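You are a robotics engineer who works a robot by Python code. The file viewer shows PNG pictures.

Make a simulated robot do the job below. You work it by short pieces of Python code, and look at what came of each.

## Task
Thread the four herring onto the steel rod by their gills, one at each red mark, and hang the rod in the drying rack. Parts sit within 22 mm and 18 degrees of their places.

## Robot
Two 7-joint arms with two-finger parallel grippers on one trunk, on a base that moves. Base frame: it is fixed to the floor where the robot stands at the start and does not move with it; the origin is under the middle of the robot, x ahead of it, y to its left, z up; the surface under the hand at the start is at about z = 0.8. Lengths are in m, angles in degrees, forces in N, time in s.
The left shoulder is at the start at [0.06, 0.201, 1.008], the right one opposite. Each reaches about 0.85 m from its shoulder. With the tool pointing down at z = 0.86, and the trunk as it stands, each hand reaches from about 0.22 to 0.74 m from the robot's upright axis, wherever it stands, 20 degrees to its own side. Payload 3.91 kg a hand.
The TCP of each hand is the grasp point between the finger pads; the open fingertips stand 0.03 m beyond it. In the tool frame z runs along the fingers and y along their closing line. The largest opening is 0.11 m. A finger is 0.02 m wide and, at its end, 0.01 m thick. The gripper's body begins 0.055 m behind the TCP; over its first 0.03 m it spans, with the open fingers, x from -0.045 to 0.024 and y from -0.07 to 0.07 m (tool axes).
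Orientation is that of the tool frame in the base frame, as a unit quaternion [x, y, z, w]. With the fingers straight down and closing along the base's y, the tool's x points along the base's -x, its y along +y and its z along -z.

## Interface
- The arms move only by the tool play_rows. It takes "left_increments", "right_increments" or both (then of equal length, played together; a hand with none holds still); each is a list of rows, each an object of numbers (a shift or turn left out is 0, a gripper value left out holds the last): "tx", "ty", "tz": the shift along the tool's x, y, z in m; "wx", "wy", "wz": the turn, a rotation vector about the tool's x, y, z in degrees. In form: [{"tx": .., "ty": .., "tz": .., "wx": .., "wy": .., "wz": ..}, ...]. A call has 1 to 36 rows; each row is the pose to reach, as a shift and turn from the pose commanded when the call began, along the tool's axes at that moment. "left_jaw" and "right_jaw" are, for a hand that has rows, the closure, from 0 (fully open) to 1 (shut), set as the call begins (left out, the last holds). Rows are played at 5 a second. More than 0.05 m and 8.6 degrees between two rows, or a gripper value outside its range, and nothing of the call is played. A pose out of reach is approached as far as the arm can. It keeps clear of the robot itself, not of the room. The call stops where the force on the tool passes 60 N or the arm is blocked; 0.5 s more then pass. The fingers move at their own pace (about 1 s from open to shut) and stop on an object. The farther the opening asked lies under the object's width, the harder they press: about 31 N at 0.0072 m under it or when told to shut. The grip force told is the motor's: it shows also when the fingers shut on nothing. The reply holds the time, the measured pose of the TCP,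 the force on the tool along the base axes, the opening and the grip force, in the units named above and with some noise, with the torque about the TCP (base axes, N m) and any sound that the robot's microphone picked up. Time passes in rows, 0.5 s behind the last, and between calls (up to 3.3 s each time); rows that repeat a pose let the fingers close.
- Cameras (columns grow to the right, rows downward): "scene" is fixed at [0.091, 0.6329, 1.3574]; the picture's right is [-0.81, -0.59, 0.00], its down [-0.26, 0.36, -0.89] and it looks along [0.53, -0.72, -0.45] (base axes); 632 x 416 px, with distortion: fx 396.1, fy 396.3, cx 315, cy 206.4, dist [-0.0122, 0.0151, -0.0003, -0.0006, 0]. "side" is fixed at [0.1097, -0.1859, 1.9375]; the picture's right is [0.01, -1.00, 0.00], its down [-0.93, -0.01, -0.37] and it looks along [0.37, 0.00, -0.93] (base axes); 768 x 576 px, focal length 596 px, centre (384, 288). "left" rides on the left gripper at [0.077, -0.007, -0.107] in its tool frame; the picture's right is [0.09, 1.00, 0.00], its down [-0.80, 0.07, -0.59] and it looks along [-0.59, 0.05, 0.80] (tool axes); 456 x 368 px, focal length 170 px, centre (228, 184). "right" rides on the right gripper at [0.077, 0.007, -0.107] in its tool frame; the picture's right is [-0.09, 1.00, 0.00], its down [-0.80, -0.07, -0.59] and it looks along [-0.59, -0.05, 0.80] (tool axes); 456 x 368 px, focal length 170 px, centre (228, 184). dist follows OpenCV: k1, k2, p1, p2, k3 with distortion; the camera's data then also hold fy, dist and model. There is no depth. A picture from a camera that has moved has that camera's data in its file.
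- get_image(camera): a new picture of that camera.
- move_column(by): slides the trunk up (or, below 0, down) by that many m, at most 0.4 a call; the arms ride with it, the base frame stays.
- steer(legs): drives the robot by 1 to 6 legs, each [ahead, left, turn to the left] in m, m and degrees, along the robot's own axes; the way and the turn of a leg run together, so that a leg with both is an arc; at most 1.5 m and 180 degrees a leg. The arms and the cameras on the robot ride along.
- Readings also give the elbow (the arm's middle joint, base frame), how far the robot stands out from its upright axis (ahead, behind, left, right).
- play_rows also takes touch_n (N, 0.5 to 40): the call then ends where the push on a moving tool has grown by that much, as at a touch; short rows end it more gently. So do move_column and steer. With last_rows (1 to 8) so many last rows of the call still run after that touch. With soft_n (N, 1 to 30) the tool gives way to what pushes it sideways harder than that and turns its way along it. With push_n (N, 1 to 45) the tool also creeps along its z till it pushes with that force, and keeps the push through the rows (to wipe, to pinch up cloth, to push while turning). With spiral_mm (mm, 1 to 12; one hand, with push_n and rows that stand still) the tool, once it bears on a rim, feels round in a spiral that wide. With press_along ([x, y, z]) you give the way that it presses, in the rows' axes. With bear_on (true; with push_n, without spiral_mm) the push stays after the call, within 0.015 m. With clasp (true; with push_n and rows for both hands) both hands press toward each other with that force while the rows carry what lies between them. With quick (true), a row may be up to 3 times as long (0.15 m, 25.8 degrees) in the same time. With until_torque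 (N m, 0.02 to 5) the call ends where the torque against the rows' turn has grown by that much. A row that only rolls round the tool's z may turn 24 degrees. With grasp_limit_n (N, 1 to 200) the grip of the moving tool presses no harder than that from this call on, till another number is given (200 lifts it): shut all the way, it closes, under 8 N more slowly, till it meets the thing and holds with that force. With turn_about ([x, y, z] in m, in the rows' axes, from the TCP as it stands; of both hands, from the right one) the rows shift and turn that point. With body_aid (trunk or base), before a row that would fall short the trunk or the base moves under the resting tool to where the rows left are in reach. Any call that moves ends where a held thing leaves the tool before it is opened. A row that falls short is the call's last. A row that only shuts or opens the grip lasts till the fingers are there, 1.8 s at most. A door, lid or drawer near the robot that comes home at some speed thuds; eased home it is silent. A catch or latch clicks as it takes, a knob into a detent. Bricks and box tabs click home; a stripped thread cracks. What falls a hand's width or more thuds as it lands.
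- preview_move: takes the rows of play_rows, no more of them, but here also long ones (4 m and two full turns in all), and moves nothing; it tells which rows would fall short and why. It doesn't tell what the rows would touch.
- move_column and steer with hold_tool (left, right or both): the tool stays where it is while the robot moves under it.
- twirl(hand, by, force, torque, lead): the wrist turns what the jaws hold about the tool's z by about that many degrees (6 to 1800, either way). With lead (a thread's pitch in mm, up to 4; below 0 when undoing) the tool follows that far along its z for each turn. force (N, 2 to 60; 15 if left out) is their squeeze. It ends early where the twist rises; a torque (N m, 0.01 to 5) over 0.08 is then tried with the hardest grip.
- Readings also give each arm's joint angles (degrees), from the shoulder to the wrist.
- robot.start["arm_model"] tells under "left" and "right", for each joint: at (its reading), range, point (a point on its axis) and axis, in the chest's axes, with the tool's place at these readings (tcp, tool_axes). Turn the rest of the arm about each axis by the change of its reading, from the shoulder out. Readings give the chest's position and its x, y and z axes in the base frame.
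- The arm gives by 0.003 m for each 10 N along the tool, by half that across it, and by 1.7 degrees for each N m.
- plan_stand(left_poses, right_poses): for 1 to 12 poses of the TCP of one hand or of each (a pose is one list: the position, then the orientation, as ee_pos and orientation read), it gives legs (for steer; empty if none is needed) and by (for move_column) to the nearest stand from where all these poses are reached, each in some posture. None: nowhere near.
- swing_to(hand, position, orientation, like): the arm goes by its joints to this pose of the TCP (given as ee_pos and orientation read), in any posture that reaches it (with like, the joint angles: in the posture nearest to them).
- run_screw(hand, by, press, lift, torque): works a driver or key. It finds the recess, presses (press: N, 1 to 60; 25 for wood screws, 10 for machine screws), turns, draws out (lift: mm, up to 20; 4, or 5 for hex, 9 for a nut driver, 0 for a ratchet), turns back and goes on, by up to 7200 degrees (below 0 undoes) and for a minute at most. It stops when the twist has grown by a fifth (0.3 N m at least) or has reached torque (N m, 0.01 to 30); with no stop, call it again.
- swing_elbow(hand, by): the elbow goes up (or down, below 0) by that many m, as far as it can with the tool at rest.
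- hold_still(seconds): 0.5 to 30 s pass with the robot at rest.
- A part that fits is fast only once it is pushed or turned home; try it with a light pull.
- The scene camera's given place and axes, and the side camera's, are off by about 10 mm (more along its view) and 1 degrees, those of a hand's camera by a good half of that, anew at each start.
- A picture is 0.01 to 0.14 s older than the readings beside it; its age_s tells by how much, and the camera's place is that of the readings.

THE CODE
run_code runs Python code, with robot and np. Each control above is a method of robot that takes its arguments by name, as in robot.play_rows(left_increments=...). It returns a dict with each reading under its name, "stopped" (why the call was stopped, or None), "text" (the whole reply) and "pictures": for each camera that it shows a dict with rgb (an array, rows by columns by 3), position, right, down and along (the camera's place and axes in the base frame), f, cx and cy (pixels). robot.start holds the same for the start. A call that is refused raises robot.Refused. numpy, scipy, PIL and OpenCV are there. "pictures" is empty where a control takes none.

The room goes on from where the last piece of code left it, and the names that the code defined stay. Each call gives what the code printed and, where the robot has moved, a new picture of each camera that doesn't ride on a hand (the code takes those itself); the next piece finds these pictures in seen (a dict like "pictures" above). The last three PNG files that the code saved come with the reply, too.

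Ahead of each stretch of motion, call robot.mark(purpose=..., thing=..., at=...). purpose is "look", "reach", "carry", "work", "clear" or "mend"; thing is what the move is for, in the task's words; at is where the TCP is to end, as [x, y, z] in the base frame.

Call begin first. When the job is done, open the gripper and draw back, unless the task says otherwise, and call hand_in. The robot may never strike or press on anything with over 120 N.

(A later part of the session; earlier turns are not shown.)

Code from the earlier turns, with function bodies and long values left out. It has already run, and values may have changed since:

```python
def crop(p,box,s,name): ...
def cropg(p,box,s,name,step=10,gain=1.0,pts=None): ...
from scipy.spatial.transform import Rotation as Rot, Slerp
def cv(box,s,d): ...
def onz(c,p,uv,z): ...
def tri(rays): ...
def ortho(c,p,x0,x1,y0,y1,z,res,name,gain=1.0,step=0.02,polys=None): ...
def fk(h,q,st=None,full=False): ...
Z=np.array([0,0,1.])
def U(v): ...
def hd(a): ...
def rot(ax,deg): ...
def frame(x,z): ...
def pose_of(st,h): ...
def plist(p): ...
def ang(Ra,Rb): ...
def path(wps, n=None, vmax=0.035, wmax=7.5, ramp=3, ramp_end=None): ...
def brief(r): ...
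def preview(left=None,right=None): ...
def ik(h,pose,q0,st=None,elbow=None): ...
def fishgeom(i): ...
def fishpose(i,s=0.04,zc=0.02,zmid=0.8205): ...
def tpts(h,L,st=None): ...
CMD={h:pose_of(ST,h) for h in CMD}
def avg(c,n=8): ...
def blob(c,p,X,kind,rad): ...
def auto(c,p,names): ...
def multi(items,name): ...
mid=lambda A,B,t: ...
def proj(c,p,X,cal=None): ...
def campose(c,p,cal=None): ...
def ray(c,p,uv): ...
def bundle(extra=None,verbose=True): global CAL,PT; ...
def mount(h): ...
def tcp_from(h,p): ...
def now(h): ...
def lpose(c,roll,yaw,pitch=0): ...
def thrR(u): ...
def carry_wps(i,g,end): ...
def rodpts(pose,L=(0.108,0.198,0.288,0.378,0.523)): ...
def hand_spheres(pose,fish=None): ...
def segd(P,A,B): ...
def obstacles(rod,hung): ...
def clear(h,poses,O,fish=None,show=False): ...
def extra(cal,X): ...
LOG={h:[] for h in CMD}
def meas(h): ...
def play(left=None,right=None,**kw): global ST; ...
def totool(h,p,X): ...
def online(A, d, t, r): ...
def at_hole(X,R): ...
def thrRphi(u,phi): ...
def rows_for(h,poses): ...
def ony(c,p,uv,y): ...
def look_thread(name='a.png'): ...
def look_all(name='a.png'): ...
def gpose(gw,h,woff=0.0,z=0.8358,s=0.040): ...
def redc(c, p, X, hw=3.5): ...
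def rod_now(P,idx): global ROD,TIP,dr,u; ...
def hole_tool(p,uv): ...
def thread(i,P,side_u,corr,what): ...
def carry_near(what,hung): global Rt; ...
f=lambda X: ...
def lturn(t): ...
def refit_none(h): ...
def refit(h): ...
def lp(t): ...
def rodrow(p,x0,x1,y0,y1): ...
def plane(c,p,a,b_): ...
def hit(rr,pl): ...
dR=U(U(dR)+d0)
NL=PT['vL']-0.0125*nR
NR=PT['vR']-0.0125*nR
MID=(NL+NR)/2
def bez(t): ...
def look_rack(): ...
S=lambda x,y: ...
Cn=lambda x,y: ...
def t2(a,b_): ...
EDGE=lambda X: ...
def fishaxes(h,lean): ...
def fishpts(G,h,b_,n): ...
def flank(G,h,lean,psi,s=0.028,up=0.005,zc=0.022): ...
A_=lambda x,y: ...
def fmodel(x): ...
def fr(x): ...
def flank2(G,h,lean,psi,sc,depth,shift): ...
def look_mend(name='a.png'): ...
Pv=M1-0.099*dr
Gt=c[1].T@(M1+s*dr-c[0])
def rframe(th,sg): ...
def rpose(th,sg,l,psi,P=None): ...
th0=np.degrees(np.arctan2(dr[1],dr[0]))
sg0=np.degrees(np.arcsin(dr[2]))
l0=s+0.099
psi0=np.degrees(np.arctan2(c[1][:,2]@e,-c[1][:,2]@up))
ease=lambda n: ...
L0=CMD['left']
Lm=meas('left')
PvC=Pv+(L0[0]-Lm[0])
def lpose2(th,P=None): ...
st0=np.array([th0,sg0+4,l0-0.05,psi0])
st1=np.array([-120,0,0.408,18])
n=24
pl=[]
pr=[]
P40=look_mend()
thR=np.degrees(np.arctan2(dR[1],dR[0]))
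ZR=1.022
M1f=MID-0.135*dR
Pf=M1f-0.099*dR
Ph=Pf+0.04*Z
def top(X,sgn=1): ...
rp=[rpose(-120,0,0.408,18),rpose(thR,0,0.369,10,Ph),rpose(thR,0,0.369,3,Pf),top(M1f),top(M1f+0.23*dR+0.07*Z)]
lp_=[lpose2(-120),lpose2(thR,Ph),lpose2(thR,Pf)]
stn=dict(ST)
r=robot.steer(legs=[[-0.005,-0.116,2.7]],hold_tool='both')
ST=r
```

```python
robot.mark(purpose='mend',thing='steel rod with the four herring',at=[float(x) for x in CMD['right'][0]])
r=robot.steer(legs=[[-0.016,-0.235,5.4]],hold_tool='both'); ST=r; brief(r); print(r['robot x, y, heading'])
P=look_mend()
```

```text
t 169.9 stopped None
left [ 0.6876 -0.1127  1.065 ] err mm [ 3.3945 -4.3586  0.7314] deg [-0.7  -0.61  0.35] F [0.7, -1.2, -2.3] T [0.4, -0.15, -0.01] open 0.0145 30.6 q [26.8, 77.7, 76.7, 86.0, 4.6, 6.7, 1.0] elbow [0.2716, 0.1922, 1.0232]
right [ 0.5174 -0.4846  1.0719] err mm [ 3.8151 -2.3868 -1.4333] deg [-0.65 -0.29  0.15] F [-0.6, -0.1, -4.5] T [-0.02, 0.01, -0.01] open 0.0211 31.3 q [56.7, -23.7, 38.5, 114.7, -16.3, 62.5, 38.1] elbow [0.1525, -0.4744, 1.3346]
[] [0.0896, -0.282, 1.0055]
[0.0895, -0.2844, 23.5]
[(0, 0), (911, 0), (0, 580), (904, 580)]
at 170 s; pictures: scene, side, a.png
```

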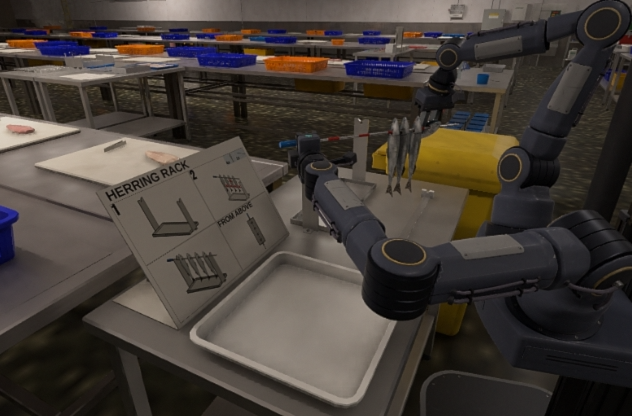

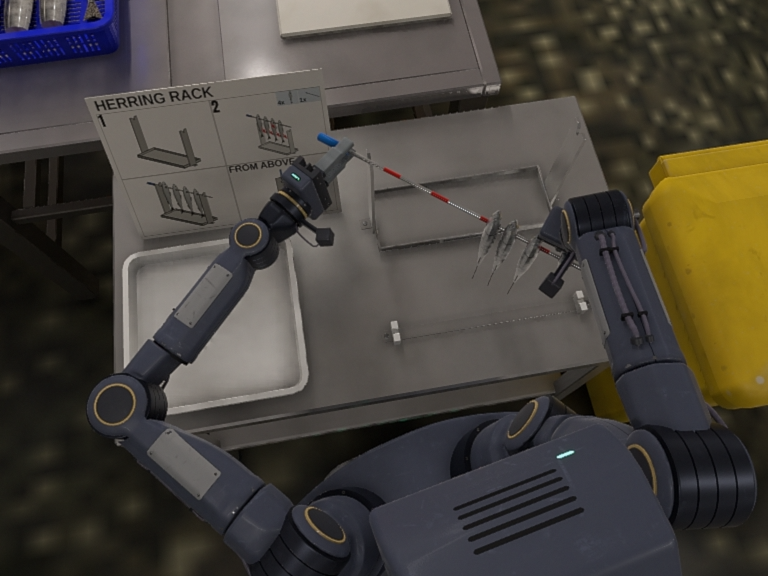

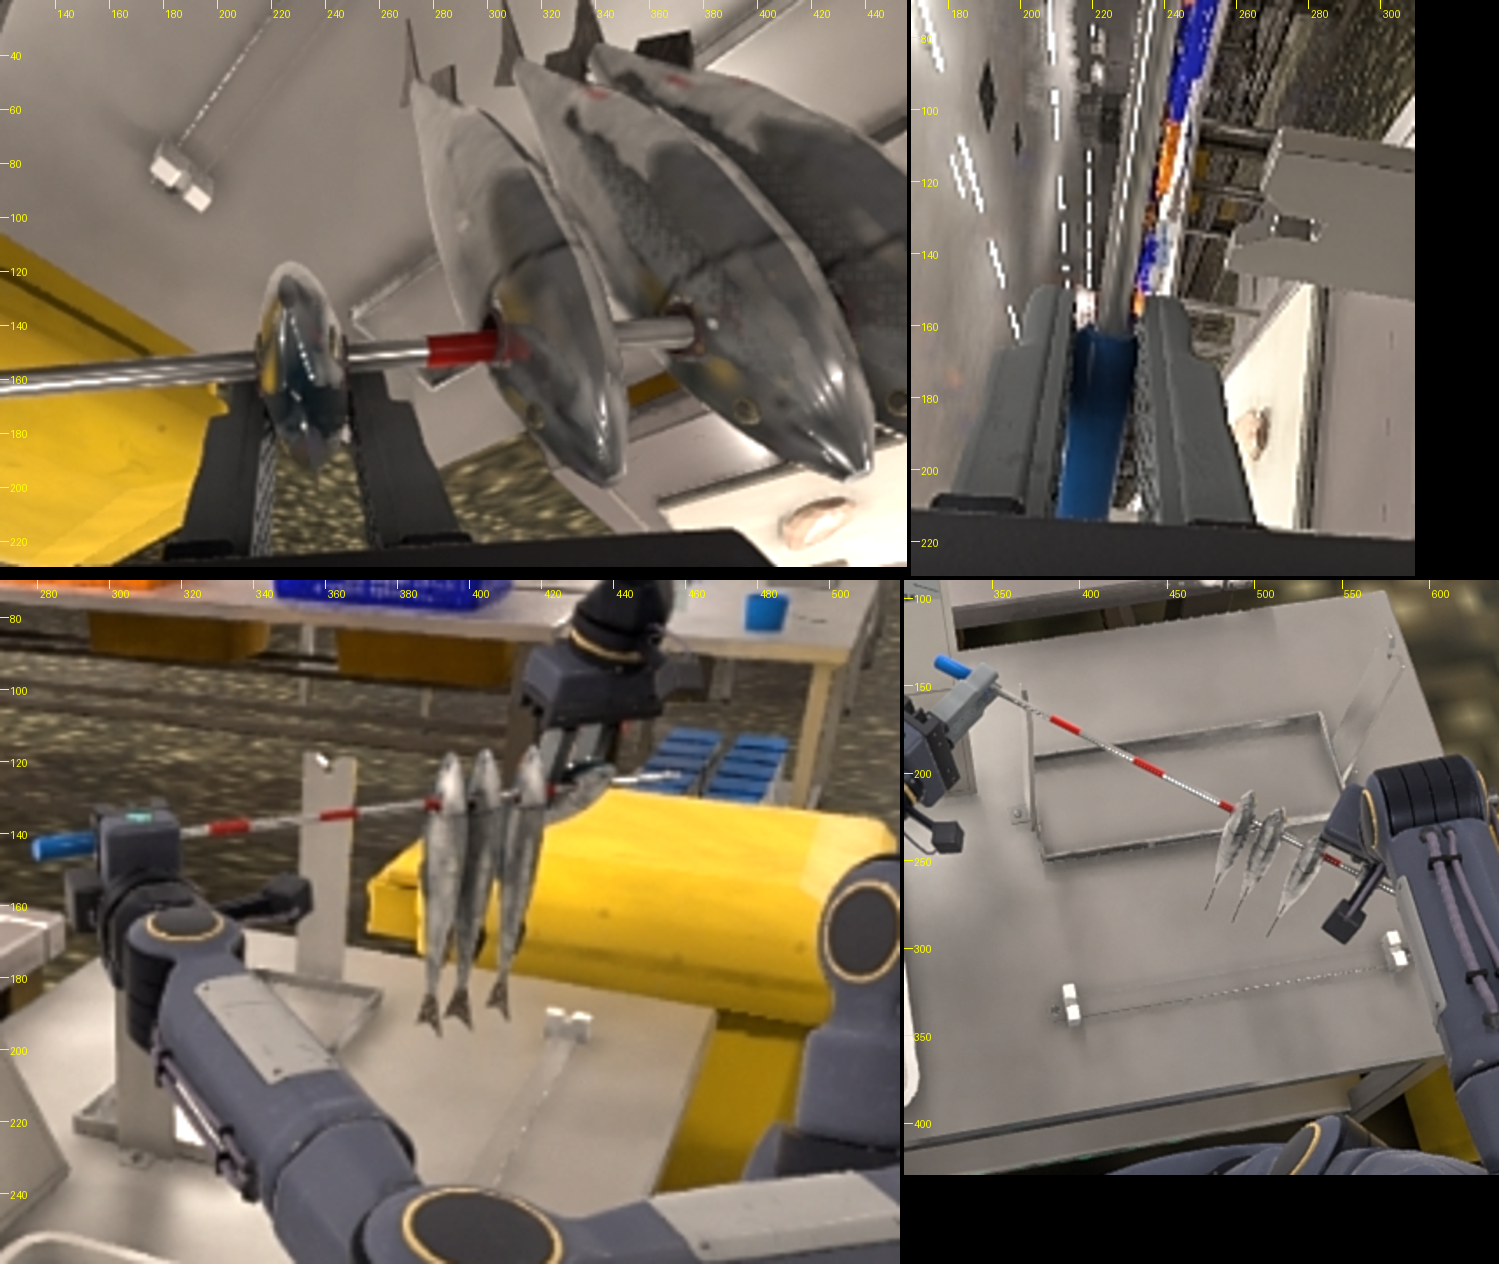

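```python
for h in CMD:
    print(h,len(LOG[h]))
    for c,m in LOG[h][-5:]:
        print('  ',(m[0]-c[0])*1000,np.degrees(Rot.from_matrix(m[1]@c[1].T).as_rotvec()).round(2))
    p,R=now(h); print(' now',p,(p-CMD[h][0])*1000,np.degrees(Rot.from_matrix(R@CMD[h][1].T).as_rotvec()).round(2))
print(Gt,Pv,PvC,th0,L0)
```

```text
left 6
   [ 0.61   -0.6753 -0.7037] [ 0.11 -0.12  0.36]
   [ 0.9515 -0.8163 -0.874 ] [ 0.27 -0.04  0.42]
   [-1.1329  0.3548 -1.3311] [1.39 0.19 0.05]
   [-0.177  -2.434  -1.4567] [-0.36 -0.84  0.06]
   [ 1.2037 -1.4407 -0.8636] [-0.52 -0.12 -0.07]
 now [ 0.6848 -0.1135  1.0642] [ 0.6017 -5.1147 -0.0805] [-0.69 -0.61  0.31]
right 13
   [ 0.6611 -0.7657 -0.016 ] [ 0.05  0.14 -0.27]
   [-0.2726  1.632  -0.4996] [-0.07  0.05 -0.08]
   [ 0.5675 -0.3695  0.2603] [-0.07  0.02 -0.07]
   [ 0.1422 -0.2001 -0.402 ] [ 0.36 -0.14  0.09]
   [ 0.6615 -1.2121 -0.7315] [ 0.02 -0.08 -0.22]
 now [ 0.5165 -0.4846  1.0715] [ 2.8705 -2.4206 -1.801 ] [-0.59 -0.29  0.05]
[ 0.0215 -0.002   0.0038] [ 0.6997 -0.1209  1.0632] [ 0.7001 -0.1189  1.0642] -138.57155959812954 (array([ 0.6884, -0.1038,  1.0643]), array([[-0.862 , -0.002 ,  0.5069],
       [-0.505 , -0.0811, -0.8593],
       [ 0.0429, -0.9967,  0.0689]]))
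at 170 s; pictures: none, as the robot has not moved
```

```python
def nowavg(h,n=8):
    L=[now(h) for _ in range(n)]
    return (np.mean([l[0] for l in L],axis=0),Rot.from_matrix(np.array([l[1] for l in L])).mean().as_matrix()),np.std([l[0] for l in L],axis=0)
NW={}
for h in CMD:
    (p,R),sd=nowavg(h); NW[h]=(p,R)
    print(h,p,(p-CMD[h][0])*1000,np.degrees(Rot.from_matrix(R@CMD[h][1].T).as_rotvec()).round(2),sd*1000)
print(lpose2(-120)[0],rpose(-120,0,.408,18)[0])
```

```text
left [ 0.6848 -0.1135  1.0642] [ 0.6017 -5.1147 -0.0805] [-0.69 -0.61  0.31] [0. 0. 0.]
right [ 0.5165 -0.4846  1.0715] [ 2.8705 -2.4206 -1.801 ] [-0.59 -0.29  0.05] [0. 0. 0.]
[ 0.6842 -0.1083  1.0643] [ 0.5134 -0.4821  1.0734]
at 170 s; pictures: none, as the robot has not moved
```

```python
def rv(v): return Rot.from_rotvec(np.radians(v)).as_matrix()
OFF={'left':(np.array([1.5,-4,0.5])*1e-3,np.array([-0.2,-0.4,0.3])),'right':(np.array([3,-2.3,-1.2])*1e-3,np.array([-0.6,-0.25,0.1]))}
for h in CMD:
    CMD[h]=(CMD[h][0]+OFF[h][0],rv(OFF[h][1])@CMD[h][1]); LOG[h]=[]
def both(th,l,psi,P,k=0):
    a=lpose2(th,P); b=rpose(th,0,l,psi,P)
    return (a[0]+k*OFF['left'][0],rv(k*OFF['left'][1])@a[1]),(b[0]+k*OFF['right'][0],rv(k*OFF['right'][1])@b[1])
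print(ease(12))
u=np.array(ease(12))
S1=[both(-120+10*t*t,0.408-0.039*t,18-8*t,Pv+(Ph-Pv)*t,1-t) for t in u]
S2=[both(-110+(thR+110)*t,0.369,10,Ph) for t in ease(20)]
r=preview([s[0] for s in S1+S2],[s[1] for s in S1+S2])
ROD=[Ph+0.099*dR+0.09*i*dR for i in range(4)]
O=obstacles(ROD,0); O.pop('rod')
clear('left',[s[0] for s in S1+S2],O); clear('right',[s[1] for s in S1+S2],O)
S3=[both(thR,0.369,10-8*t,Ph+(Pf-Ph)*t) for t in ease(6)]
clear('left',[s[0] for s in S2[::3]+S3],O,show=True); clear('right',[s[1] for s in S2[::3]+S3],O,show=True)
```

```text
[0.0197 0.0741 0.1562 0.2593 0.3762 0.5    0.6238 0.7407 0.8438 0.9259 0.9803 1.    ]
every row is in reach
{'postL': (-0.001, 1)}
{'postR': (-0.003, 27)}
0 [ 0.6766 -0.1119  1.0631] [ 27.  77.  77.  94.   5. -10.   1.] 0.0
1 [ 0.6762 -0.1128  1.0631] [ 27.  77.  77.  96.   4. -15.   1.] 0.0
2 [ 0.6757 -0.1145  1.0631] [ 26.  77.  77.  98.   4. -24.   1.] 0.0
3 [ 0.6752 -0.1167  1.0631] [ 24.  78.  76. 100.   3. -36.   1.] 0.0
4 [ 0.675  -0.1189  1.0631] [ 21.  79.  76. 102.   3. -46.   1.] 0.0
5 [ 0.675  -0.1207  1.0631] [ 18.  79.  75. 102.   3. -55.   1.] 0.0
6 [ 0.6751 -0.1216  1.0631] [ 16.  80.  75. 102.   2. -59.   1.] 0.0
7 [ 0.6751 -0.1217  1.0601] [ 16.  80.  75. 102.   2. -59.   1.] 0.0
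8 [ 0.6751 -0.1217  1.0527] [ 17.  81.  74. 102.   1. -60.   1.] 0.0
9 [ 0.6751 -0.1217  1.0431] [ 17.  82.  74. 102.  -1. -60.   2.] 0.0
10 [ 0.6751 -0.1217  1.0335] [ 17.  83.  73. 102.  -2. -60.   3.] 0.0
11 [ 0.6751 -0.1217  1.0261] [ 18.  84.  72. 102.  -4. -60.   3.] 0.0
12 [ 0.6751 -0.1217  1.0231] [ 18.  84.  72. 102.  -4. -60.   3.] 0.0
{'postL': (0.002, 12), 'sheet0.50': (0.098, 12)}
0 [ 0.5888 -0.4738  1.0695] [ 53.  -2.  43.  98. -25.  72.  37.] 0.0
1 [ 0.6069 -0.4787  1.0695] [ 53.   2.  43.  95. -27.  73.  34.] 0.0
2 [ 0.6408 -0.4853  1.0695] [ 52.   8.  44.  88. -31.  75.  30.] 0.0
3 [ 0.683  -0.4889  1.0695] [ 48.  16.  44.  79. -35.  78.  23.] 0.0
4 [ 0.7253 -0.4877  1.0695] [ 44.  24.  43.  68. -39.  82.  16.] 0.0
5 [ 0.7595 -0.4831  1.0695] [ 39.  31.  43.  58. -43.  86.  10.] 0.0
6 [ 0.7779 -0.4793  1.0695] [ 36.  35.  42.  52. -44.  88.   6.] 0.0
7 [ 0.7794 -0.479   1.0663] [ 36.  36.  42.  51. -44.  89.   5.] 0.0
8 [ 0.7795 -0.4789  1.0584] [ 36.  37.  42.  50. -45.  90.   5.] 0.0
9 [ 0.7798 -0.4789  1.0481] [ 35.  38.  41.  49. -45.  91.   5.] 0.0
10 [ 0.7799 -0.4789  1.0377] [ 35.  40.  41.  48. -45.  92.   5.] 0.0
11 [ 0.7801 -0.4788  1.0298] [ 34.  41.  40.  47. -45.  93.   5.] 0.0
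12 [ 0.7801 -0.4788  1.0266] [ 34.  41.  40.  47. -46.  94.   5.] 0.0
{'postR': (-0.008, 12)}
at 170 s; pictures: scene, side
```

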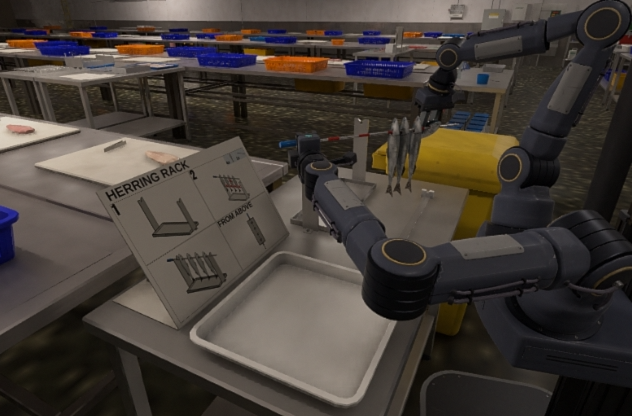

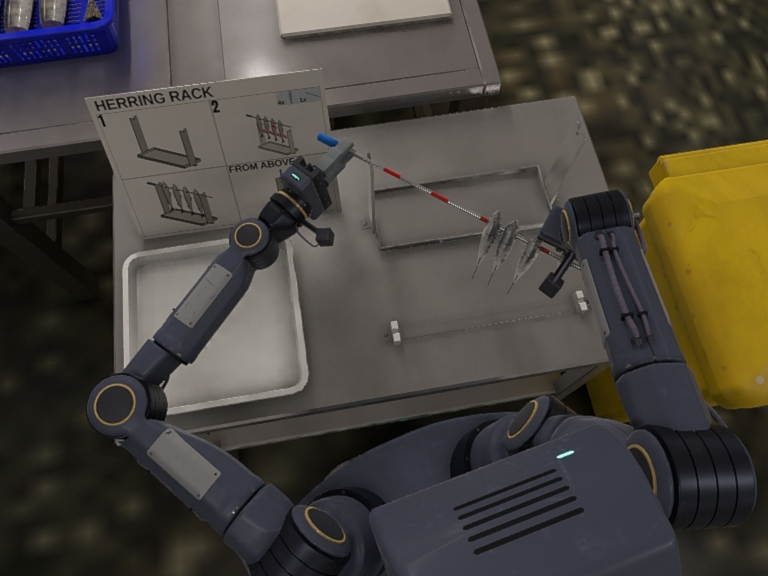

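```python
robot.mark(purpose='carry',thing='steel rod with the four herring',at=[float(x) for x in S3[-1][1][0]])
r=play([s[0] for s in S1],[s[1] for s in S1])
P=look_mend()
```

```text
t 172.6 stopped None
left [ 0.676  -0.1131  1.0627] err mm [-0.598  -1.2471 -0.4007] deg [-0.87 -0.54 -0.15] F [1.2, 1.1, -2.3] T [0.39, -0.08, -0.02] open 0.0145 31.4 q [28.2, 78.0, 77.9, 94.7, 4.2, -10.3, 0.4] elbow [0.2672, 0.1982, 1.0213]
right [ 0.5858 -0.4736  1.0693] err mm [-1.6063 -0.2106 -0.2014] deg [-0.15 -0.34 -0.12] F [-0.4, -1.0, -3.7] T [-0.04, -0.06, 0.03] open 0.0211 31.3 q [57.6, -3.3, 46.7, 99.4, -23.8, 71.0, 36.7] elbow [0.2545, -0.5413, 1.3279]
["left joints allow a turn about the tool's z of: [280.0, -260.0]", "right joints allow a turn about the tool's z of: [190.0, -210.0]"] [0.0899, -0.2822, 1.0055]
[(0, 0), (911, 0), (0, 580), (904, 580)]
at 173 s; pictures: scene, side, a.png
```

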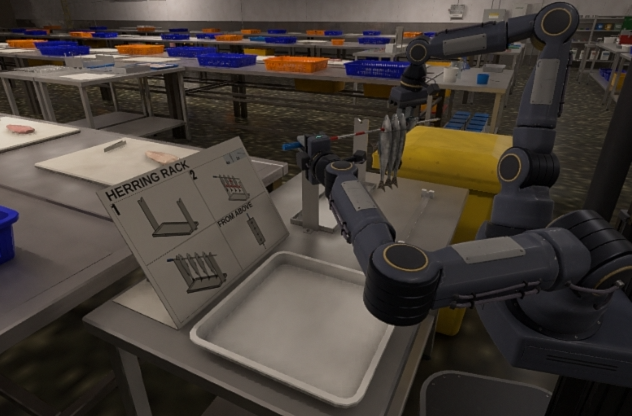

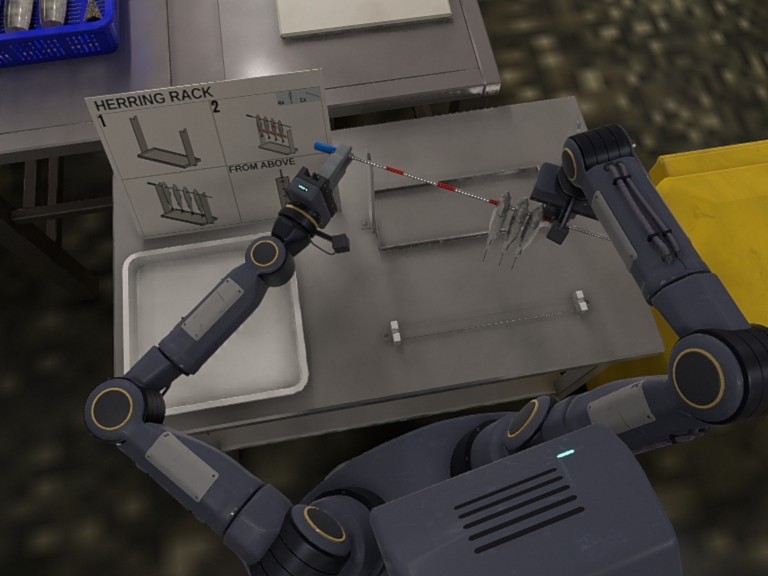

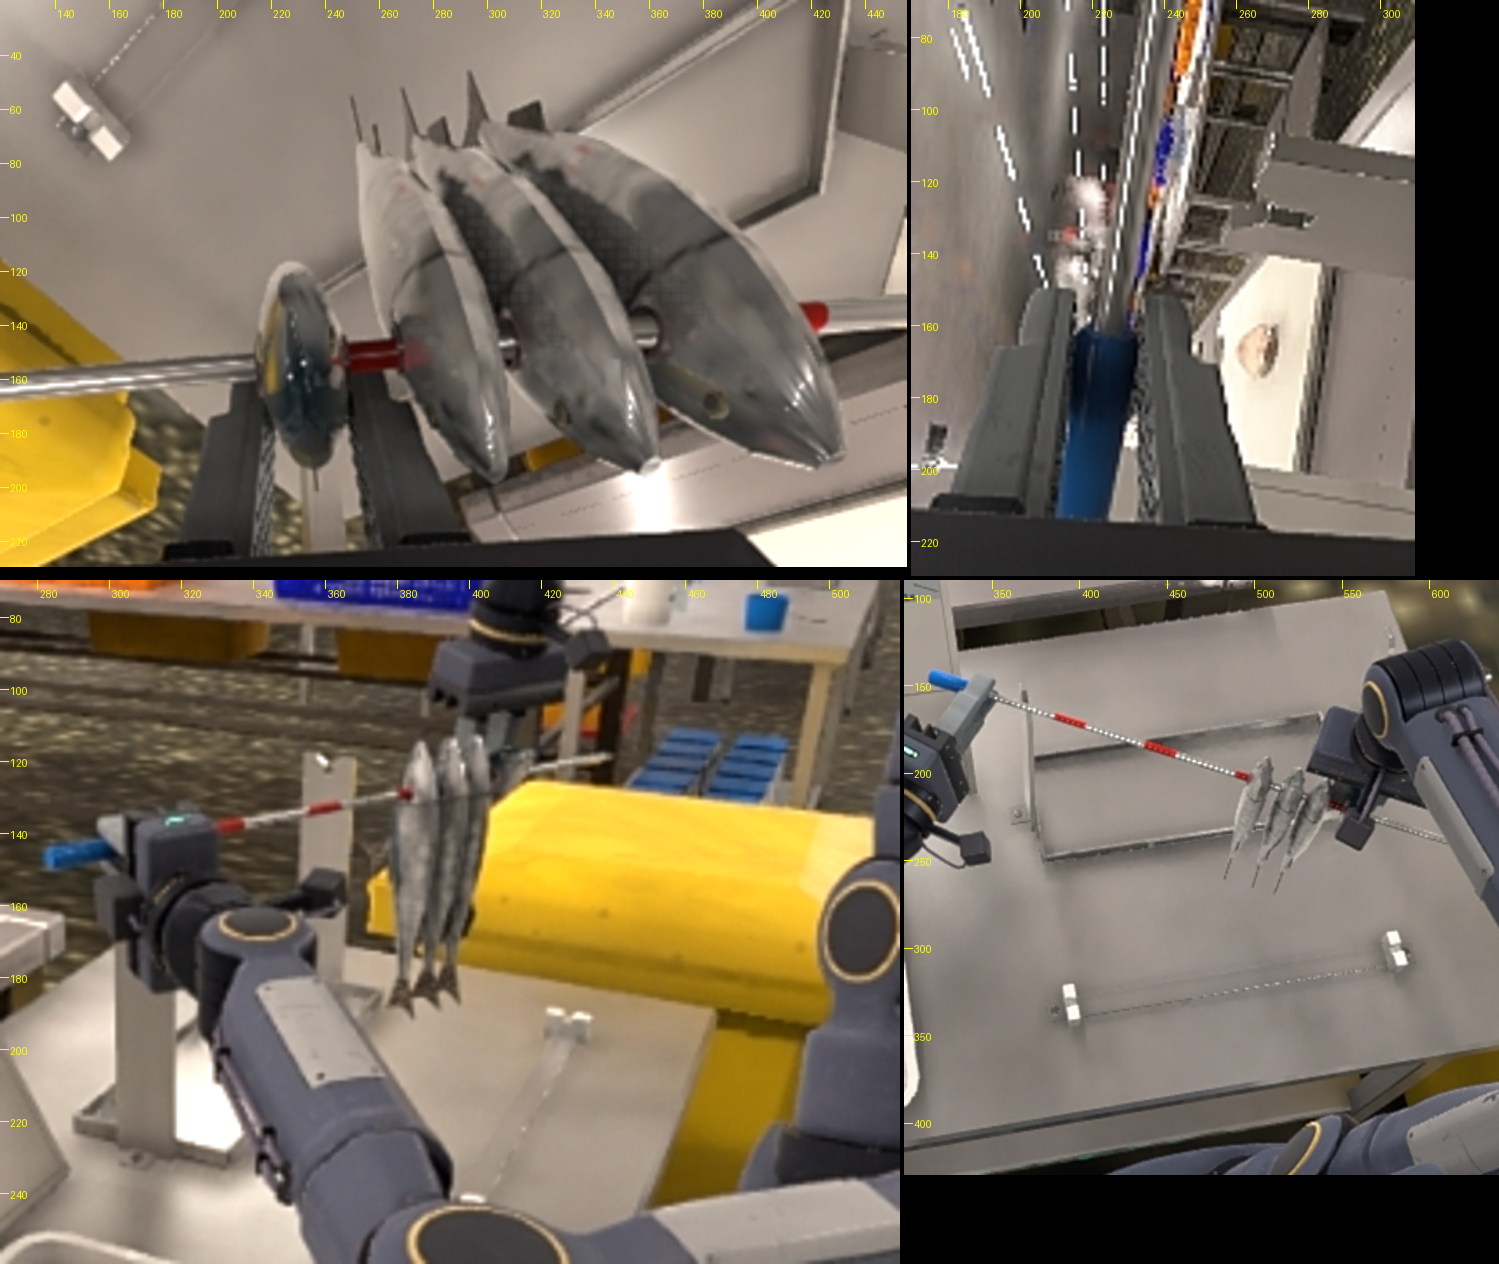

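```python
T4=tri([ray('right',P['right'],(236.5,200)),ray('scene',P['scene'],(369,143))]); print(T4)
T4=T4[0] if isinstance(T4,tuple) else T4
print('radius',np.linalg.norm((T4-Ph)[:2]),'heading',np.degrees(np.arctan2(*(T4-Ph)[1::-1])),'post',np.linalg.norm(NR[:2]-Ph[:2]))
multi([(P['scene'],(340,100,450,200),7,dict(gain=2,step=10)),(P['right'],(200,130,280,220),8,dict(gain=1.3,step=10))],'a.png')
```

```text
[ 0.7348 -0.5341  0.9604]
radius 0.4146265005954937 heading -84.31261007107163 post 0.42417171460228403
[(0, 0), (774, 0)]
at 173 s; pictures: a.png
```

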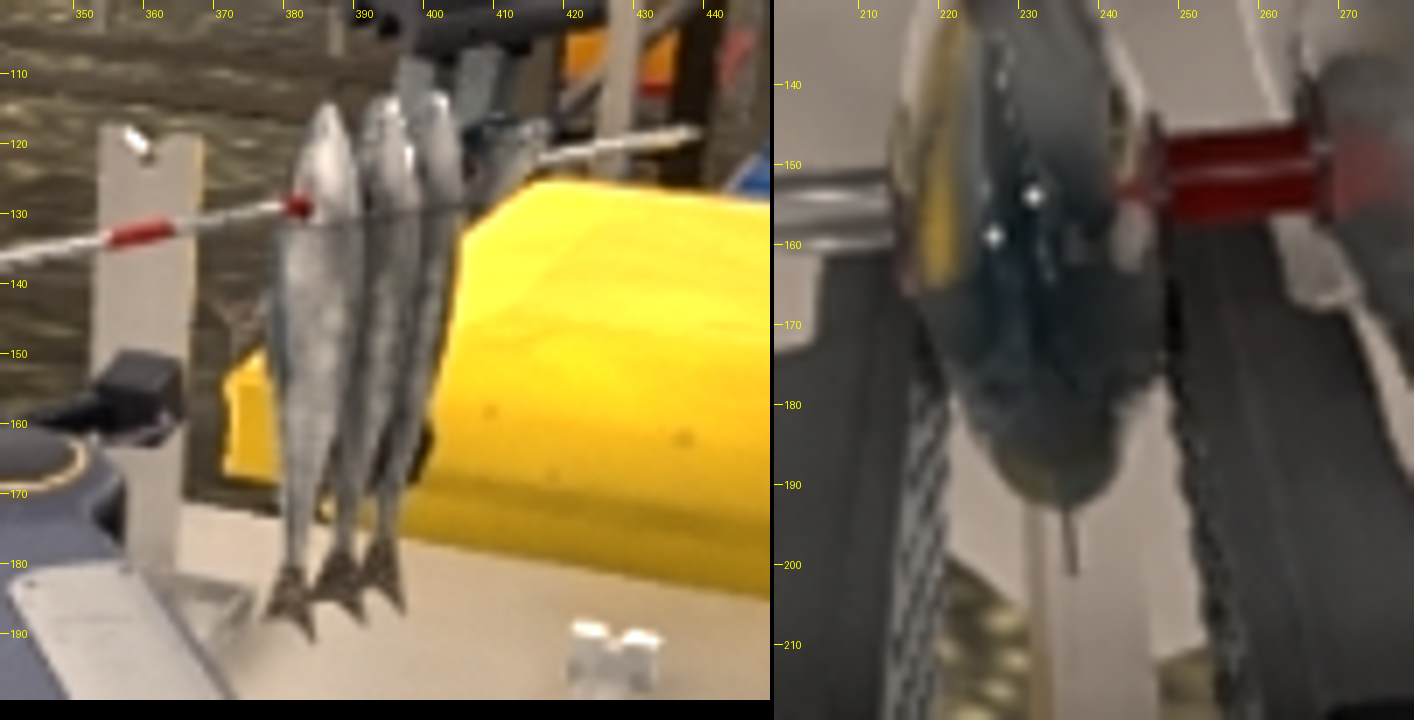

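```python
d=hd(-110); A=Ph
for nm,c,uv in [('m3 end','right',(425,136)),('red visible to','right',(267,150.5)),('f4 R face','right',(247,152)),('f4 L face','right',(213,155.5)),('f4 centre','right',(230.5,153.5)),('m1 a','side',(386.5,167.3)),('m1 b','side',(403,172.3)),('m2 a','side',(437,182.8)),('m2 b','side',(454.5,188.5)),('m3 a','side',(489.5,199.7)),('m2 a','scene',(355,134)),('m2 b','scene',(364.5,132.3)),('tip','scene',(439.5,118.6))]:
    print(nm,c,np.round(online(A,d,*ray(c,P[c],uv)),4))
multi([(P['side'],(310,130,620,250),4.8,dict(gain=1.6,step=20)),(P['right'],(0,100,456,220),3.28,dict(gain=1.3,step=20))],'a.png')
```

```text
m3 end right [0.2537 0.0001]
red visible to right [0.3479 0.0002]
f4 R face right [0.3605 0.    ]
f4 L face right [0.3824 0.0003]
f4 centre right [0.3711 0.    ]
m1 a side [0.0768 0.0005]
m1 b side [0.1061 0.0008]
m2 a side [0.1658 0.0011]
m2 b side [0.1964 0.0008]
m3 a side [0.2567 0.0005]
m2 a scene [0.1672 0.0007]
m2 b scene [0.2003 0.0004]
tip scene [0.5026 0.0012]
[(0, 0), (0, 580)]
at 173 s; pictures: a.png
```

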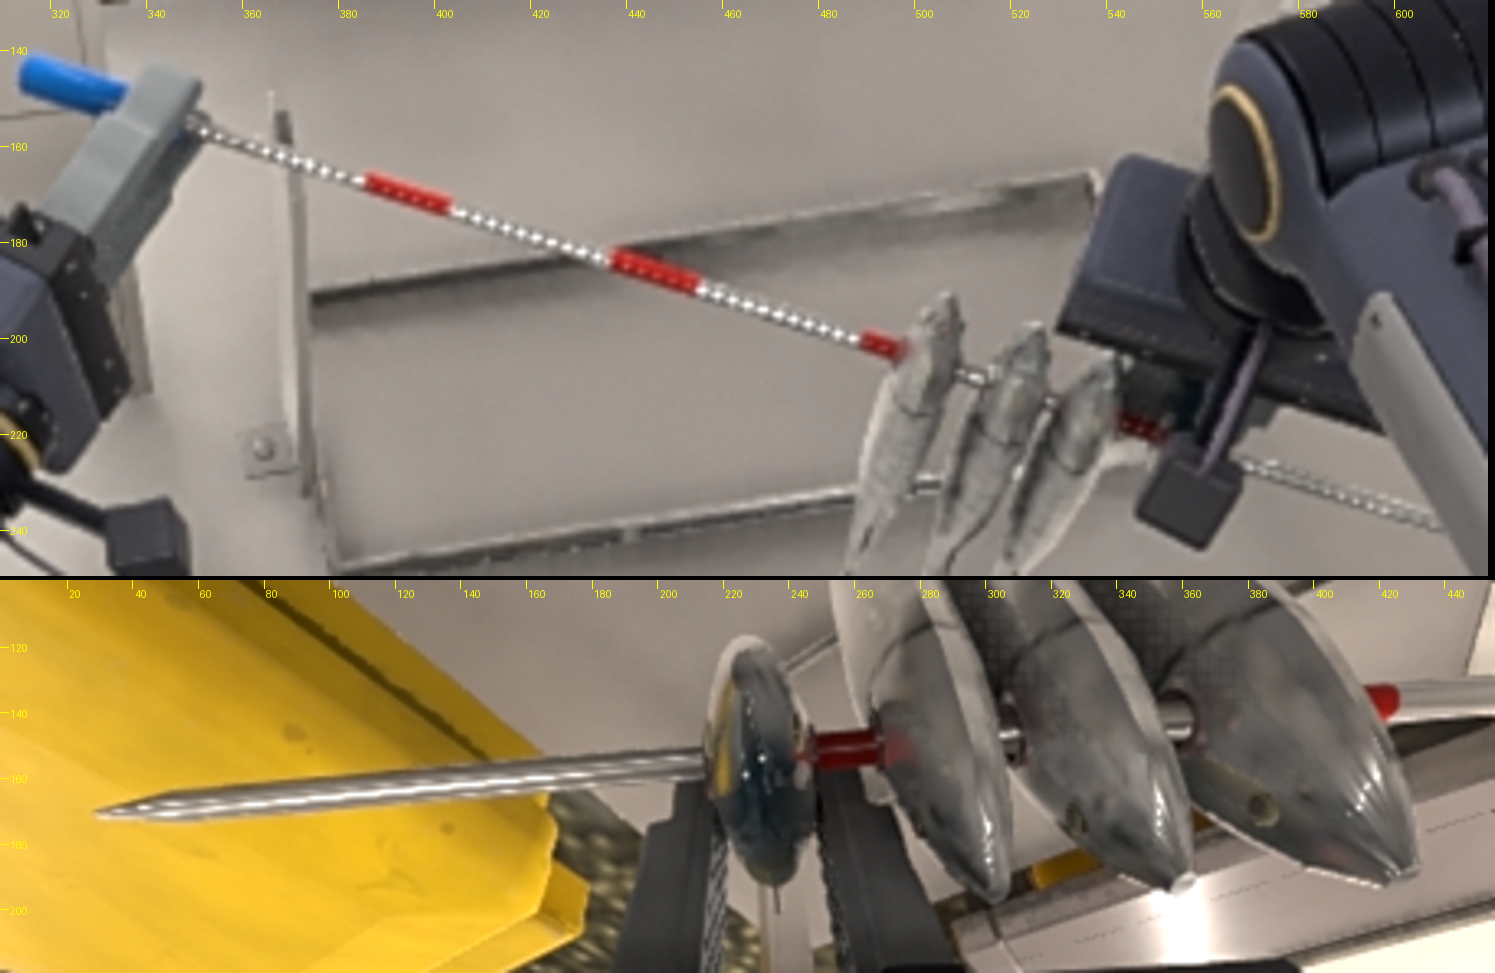

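```python
def sm(x): x=np.clip(x,0,1); return x*x*(3-2*x)
Ph2=Ph+0.0075*dR; Pf2=Pf+0.0075*dR
N=24; S2=[]
for i in range(1,N+1):
    a=sm(i/5); b=sm((i-1)/(N-1)); c=sm((i-12)/(N-12))
    S2.append(both(-110+(thR+110)*b,0.369-0.010*a,10-7*sm(i/7),Ph+(Ph2-Ph)*c-0.008*Z*c))
r=preview([s[0] for s in S2],[s[1] for s in S2])
if r['text'].startswith('every'):
    r=play([s[0] for s in S2],[s[1] for s in S2])
    P=look_rack()
```

```text
every row is in reach
t 177.7 stopped None
left [ 0.6789 -0.1305  1.0564] err mm [ 2.4603 -1.4193  1.2993] deg [-0.9  -0.24  0.05] F [0.8, 1.1, -3.2] T [0.44, 0.12, 0.08] open 0.0145 31.4 q [15.7, 82.0, 75.5, 101.7, 0.5, -60.6, 1.0] elbow [0.3204, 0.1439, 1.0189]
right [ 0.7798 -0.4777  1.0596] err mm [ 0.2122 -1.3206  0.6509] deg [-0.04  0.01 -0.18] F [0.5, -2.2, -3.6] T [-0.02, -0.02, 0.03] open 0.0211 30.8 q [34.3, 40.3, 45.6, 44.4, -49.1, 98.0, 5.3] elbow [0.4706, -0.5618, 1.2081]
["left joints allow a turn about the tool's z of: [330.0, -210.0]", "right joints allow a turn about the tool's z of: [170.0, -180.0]"] [0.0918, -0.283, 1.0049]
[(0, 0), (0, 576)]
[(0, 0), (704, 0)]
at 178 s; pictures: scene, side, a.png, b.png
```

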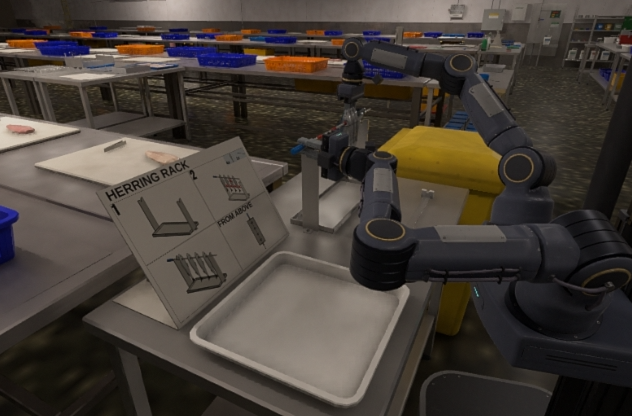

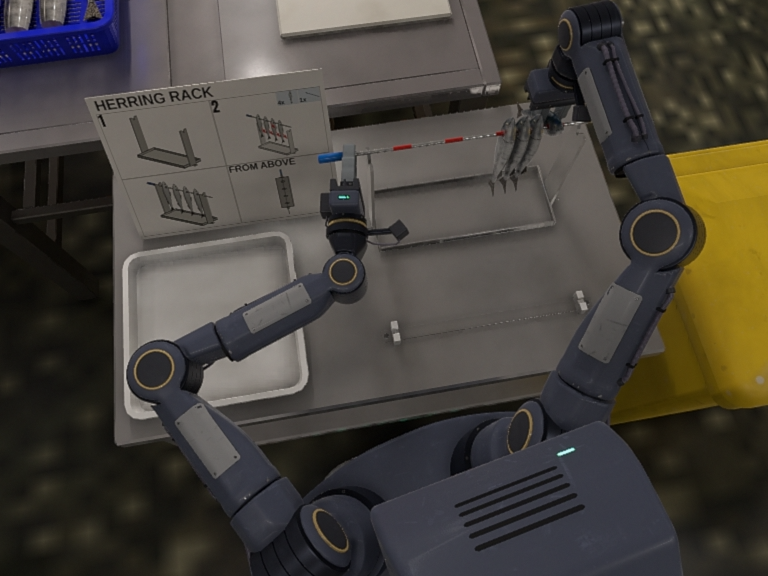

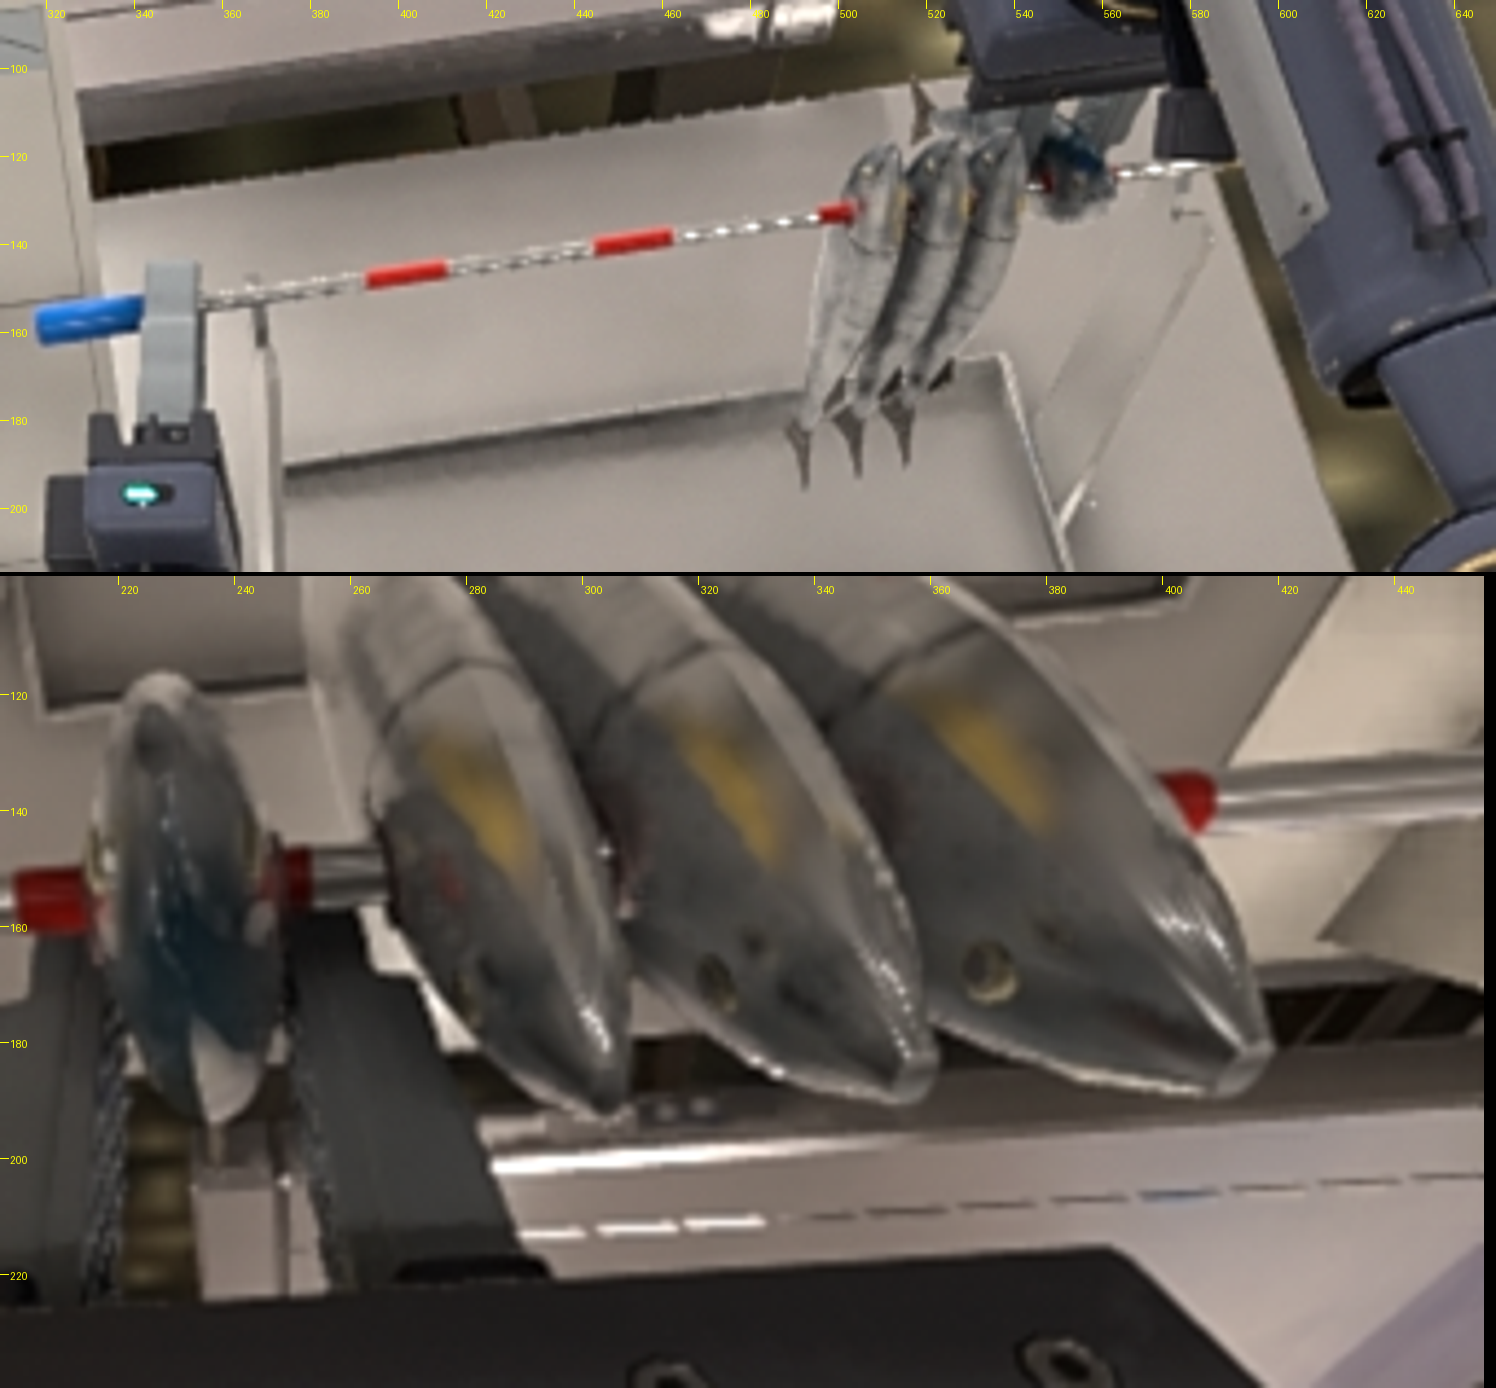

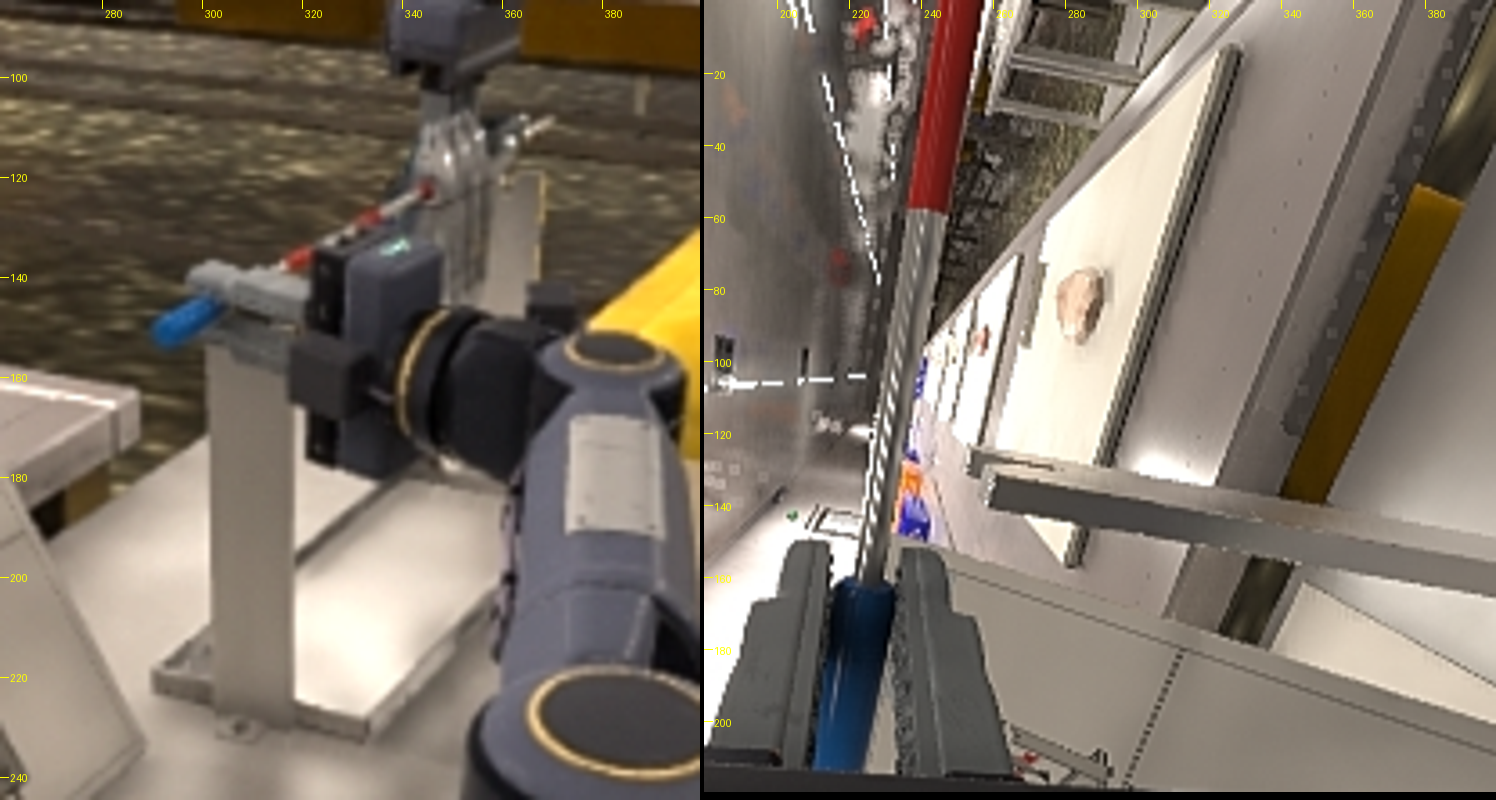

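```python
A=Ph2-0.008*Z
def onrod(Nn,z): 
    q=A+dR*((np.r_[Nn[:2],0]-A)@dR); return np.r_[q[:2],z]
pts=lambda c:[proj(c,P[c],onrod(Nn,z)) for Nn in (NL,NR) for z in (A[2],1.04,1.022)]
print(pts('right'),pts('side'),pts('left'))
multi([(P['right'],(110,100,230,200),7,dict(gain=1.3,step=10,pts=pts('right'))),(P['side'],(555,110,600,150),14,dict(gain=1.6,step=10,pts=pts('side'))),(P['side'],(350,135,395,175),14,dict(gain=1.6,step=10,pts=pts('side'))),(P['left'],(210,100,310,165),8,dict(step=10,pts=pts('left')))],'a.png')
```

```text
[array([[834.7939, 100.5017]]), array([[771.579 ,  94.1228]]), array([[707.3492,  87.6416]]), array([[151.2682, 162.1077]]), array([[157.6856, 151.7121]]), array([[164.498 , 140.6767]])] [array([[369.4406, 153.1208]]), array([[369.6044, 157.8146]]), array([[369.809 , 163.6787]]), array([[583.198 , 121.3505]]), array([[580.7332, 126.3211]]), array([[577.6519, 132.5353]])] [array([[236.8724, 124.2046]]), array([[255.6335, 127.5099]]), array([[279.5462, 131.7228]]), array([[ -81.6088, 1937.6389]]), array([[-149.7401, 1949.9072]]), array([[-239.981 , 1966.1568]])]
Traceback (most recent call last):
  File "code75", line 6, in <module>
    multi([(P['right'],(110,100,230,200),7,dict(gain=1.3,step=10,pts=pts('right'))),(P['side'],(555,110,600,150),14,dict(gain=1.6,step=10,pts=pts('side'))),(P['side'],(350,135,395,175),14,dict(gain=1.6,step=10,pts=pts('side'))),(P['left'],(210,100,310,165),8,dict(step=10,pts=pts('left')))],'a.png')
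    ~~~~~^^^^^^^^^^^^^^^^^^^^^^^^^^^^^^^^^^^^^^^^^^^^^^^^^^^^^^^^^^^^^^^^^^^^^^^^^^^^^^^^^^^^^^^^^^^^^^^^^^^^^^^^^^^^^^^^^^^^^^^^^^^^^^^^^^^^^^^^^^^^^^^^^^^^^^^^^^^^^^^^^^^^^^^^^^^^^^^^^^^^^^^^^^^^^^^^^^^^^^^^^^^^^^^^^^^^^^^^^^^^^^^^^^^^^^^^^^^^^^^^^^^^^^^^^^^^^^^^^^^^^^^^^^^^^^^^^^^^^^^^^^^^^^^^^^
  File "code10", line 36, in multi
    cropg(it[0],it[1],it[2],'_t.bmp',**(it[3] if len(it)>3 else {})); ims.append(Image.open('_t.bmp').copy())
    ~~~~~^^^^^^^^^^^^^^^^^^^^^^^^^^^^^^^^^^^^^^^^^^^^^^^^^^^^^^^^^^^
  File "code3", line 16, in cropg
    X=(q[0]-box[0]+.5)*s;Y=(q[1]-box[1]+.5)*s
                            ~^^^
IndexError: index 1 is out of bounds for axis 0 with size 1
at 178 s; pictures: none, as the robot has not moved
```

```python
pts=lambda c:[proj(c,P[c],onrod(Nn,z))[0] for Nn in (NL,NR) for z in (A[2],1.04,1.022)]
multi([(P['right'],(110,100,230,200),7,dict(gain=1.3,step=10,pts=pts('right'))),(P['side'],(555,110,600,150),14,dict(gain=1.6,step=10,pts=pts('side'))),(P['side'],(350,135,395,175),14,dict(gain=1.6,step=10,pts=pts('side'))),(P['left'],(210,100,310,165),8,dict(step=10,pts=pts('left')))],'a.png')
```

```text
[(0, 0), (844, 0), (0, 704), (634, 704)]
at 178 s; pictures: a.png
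```

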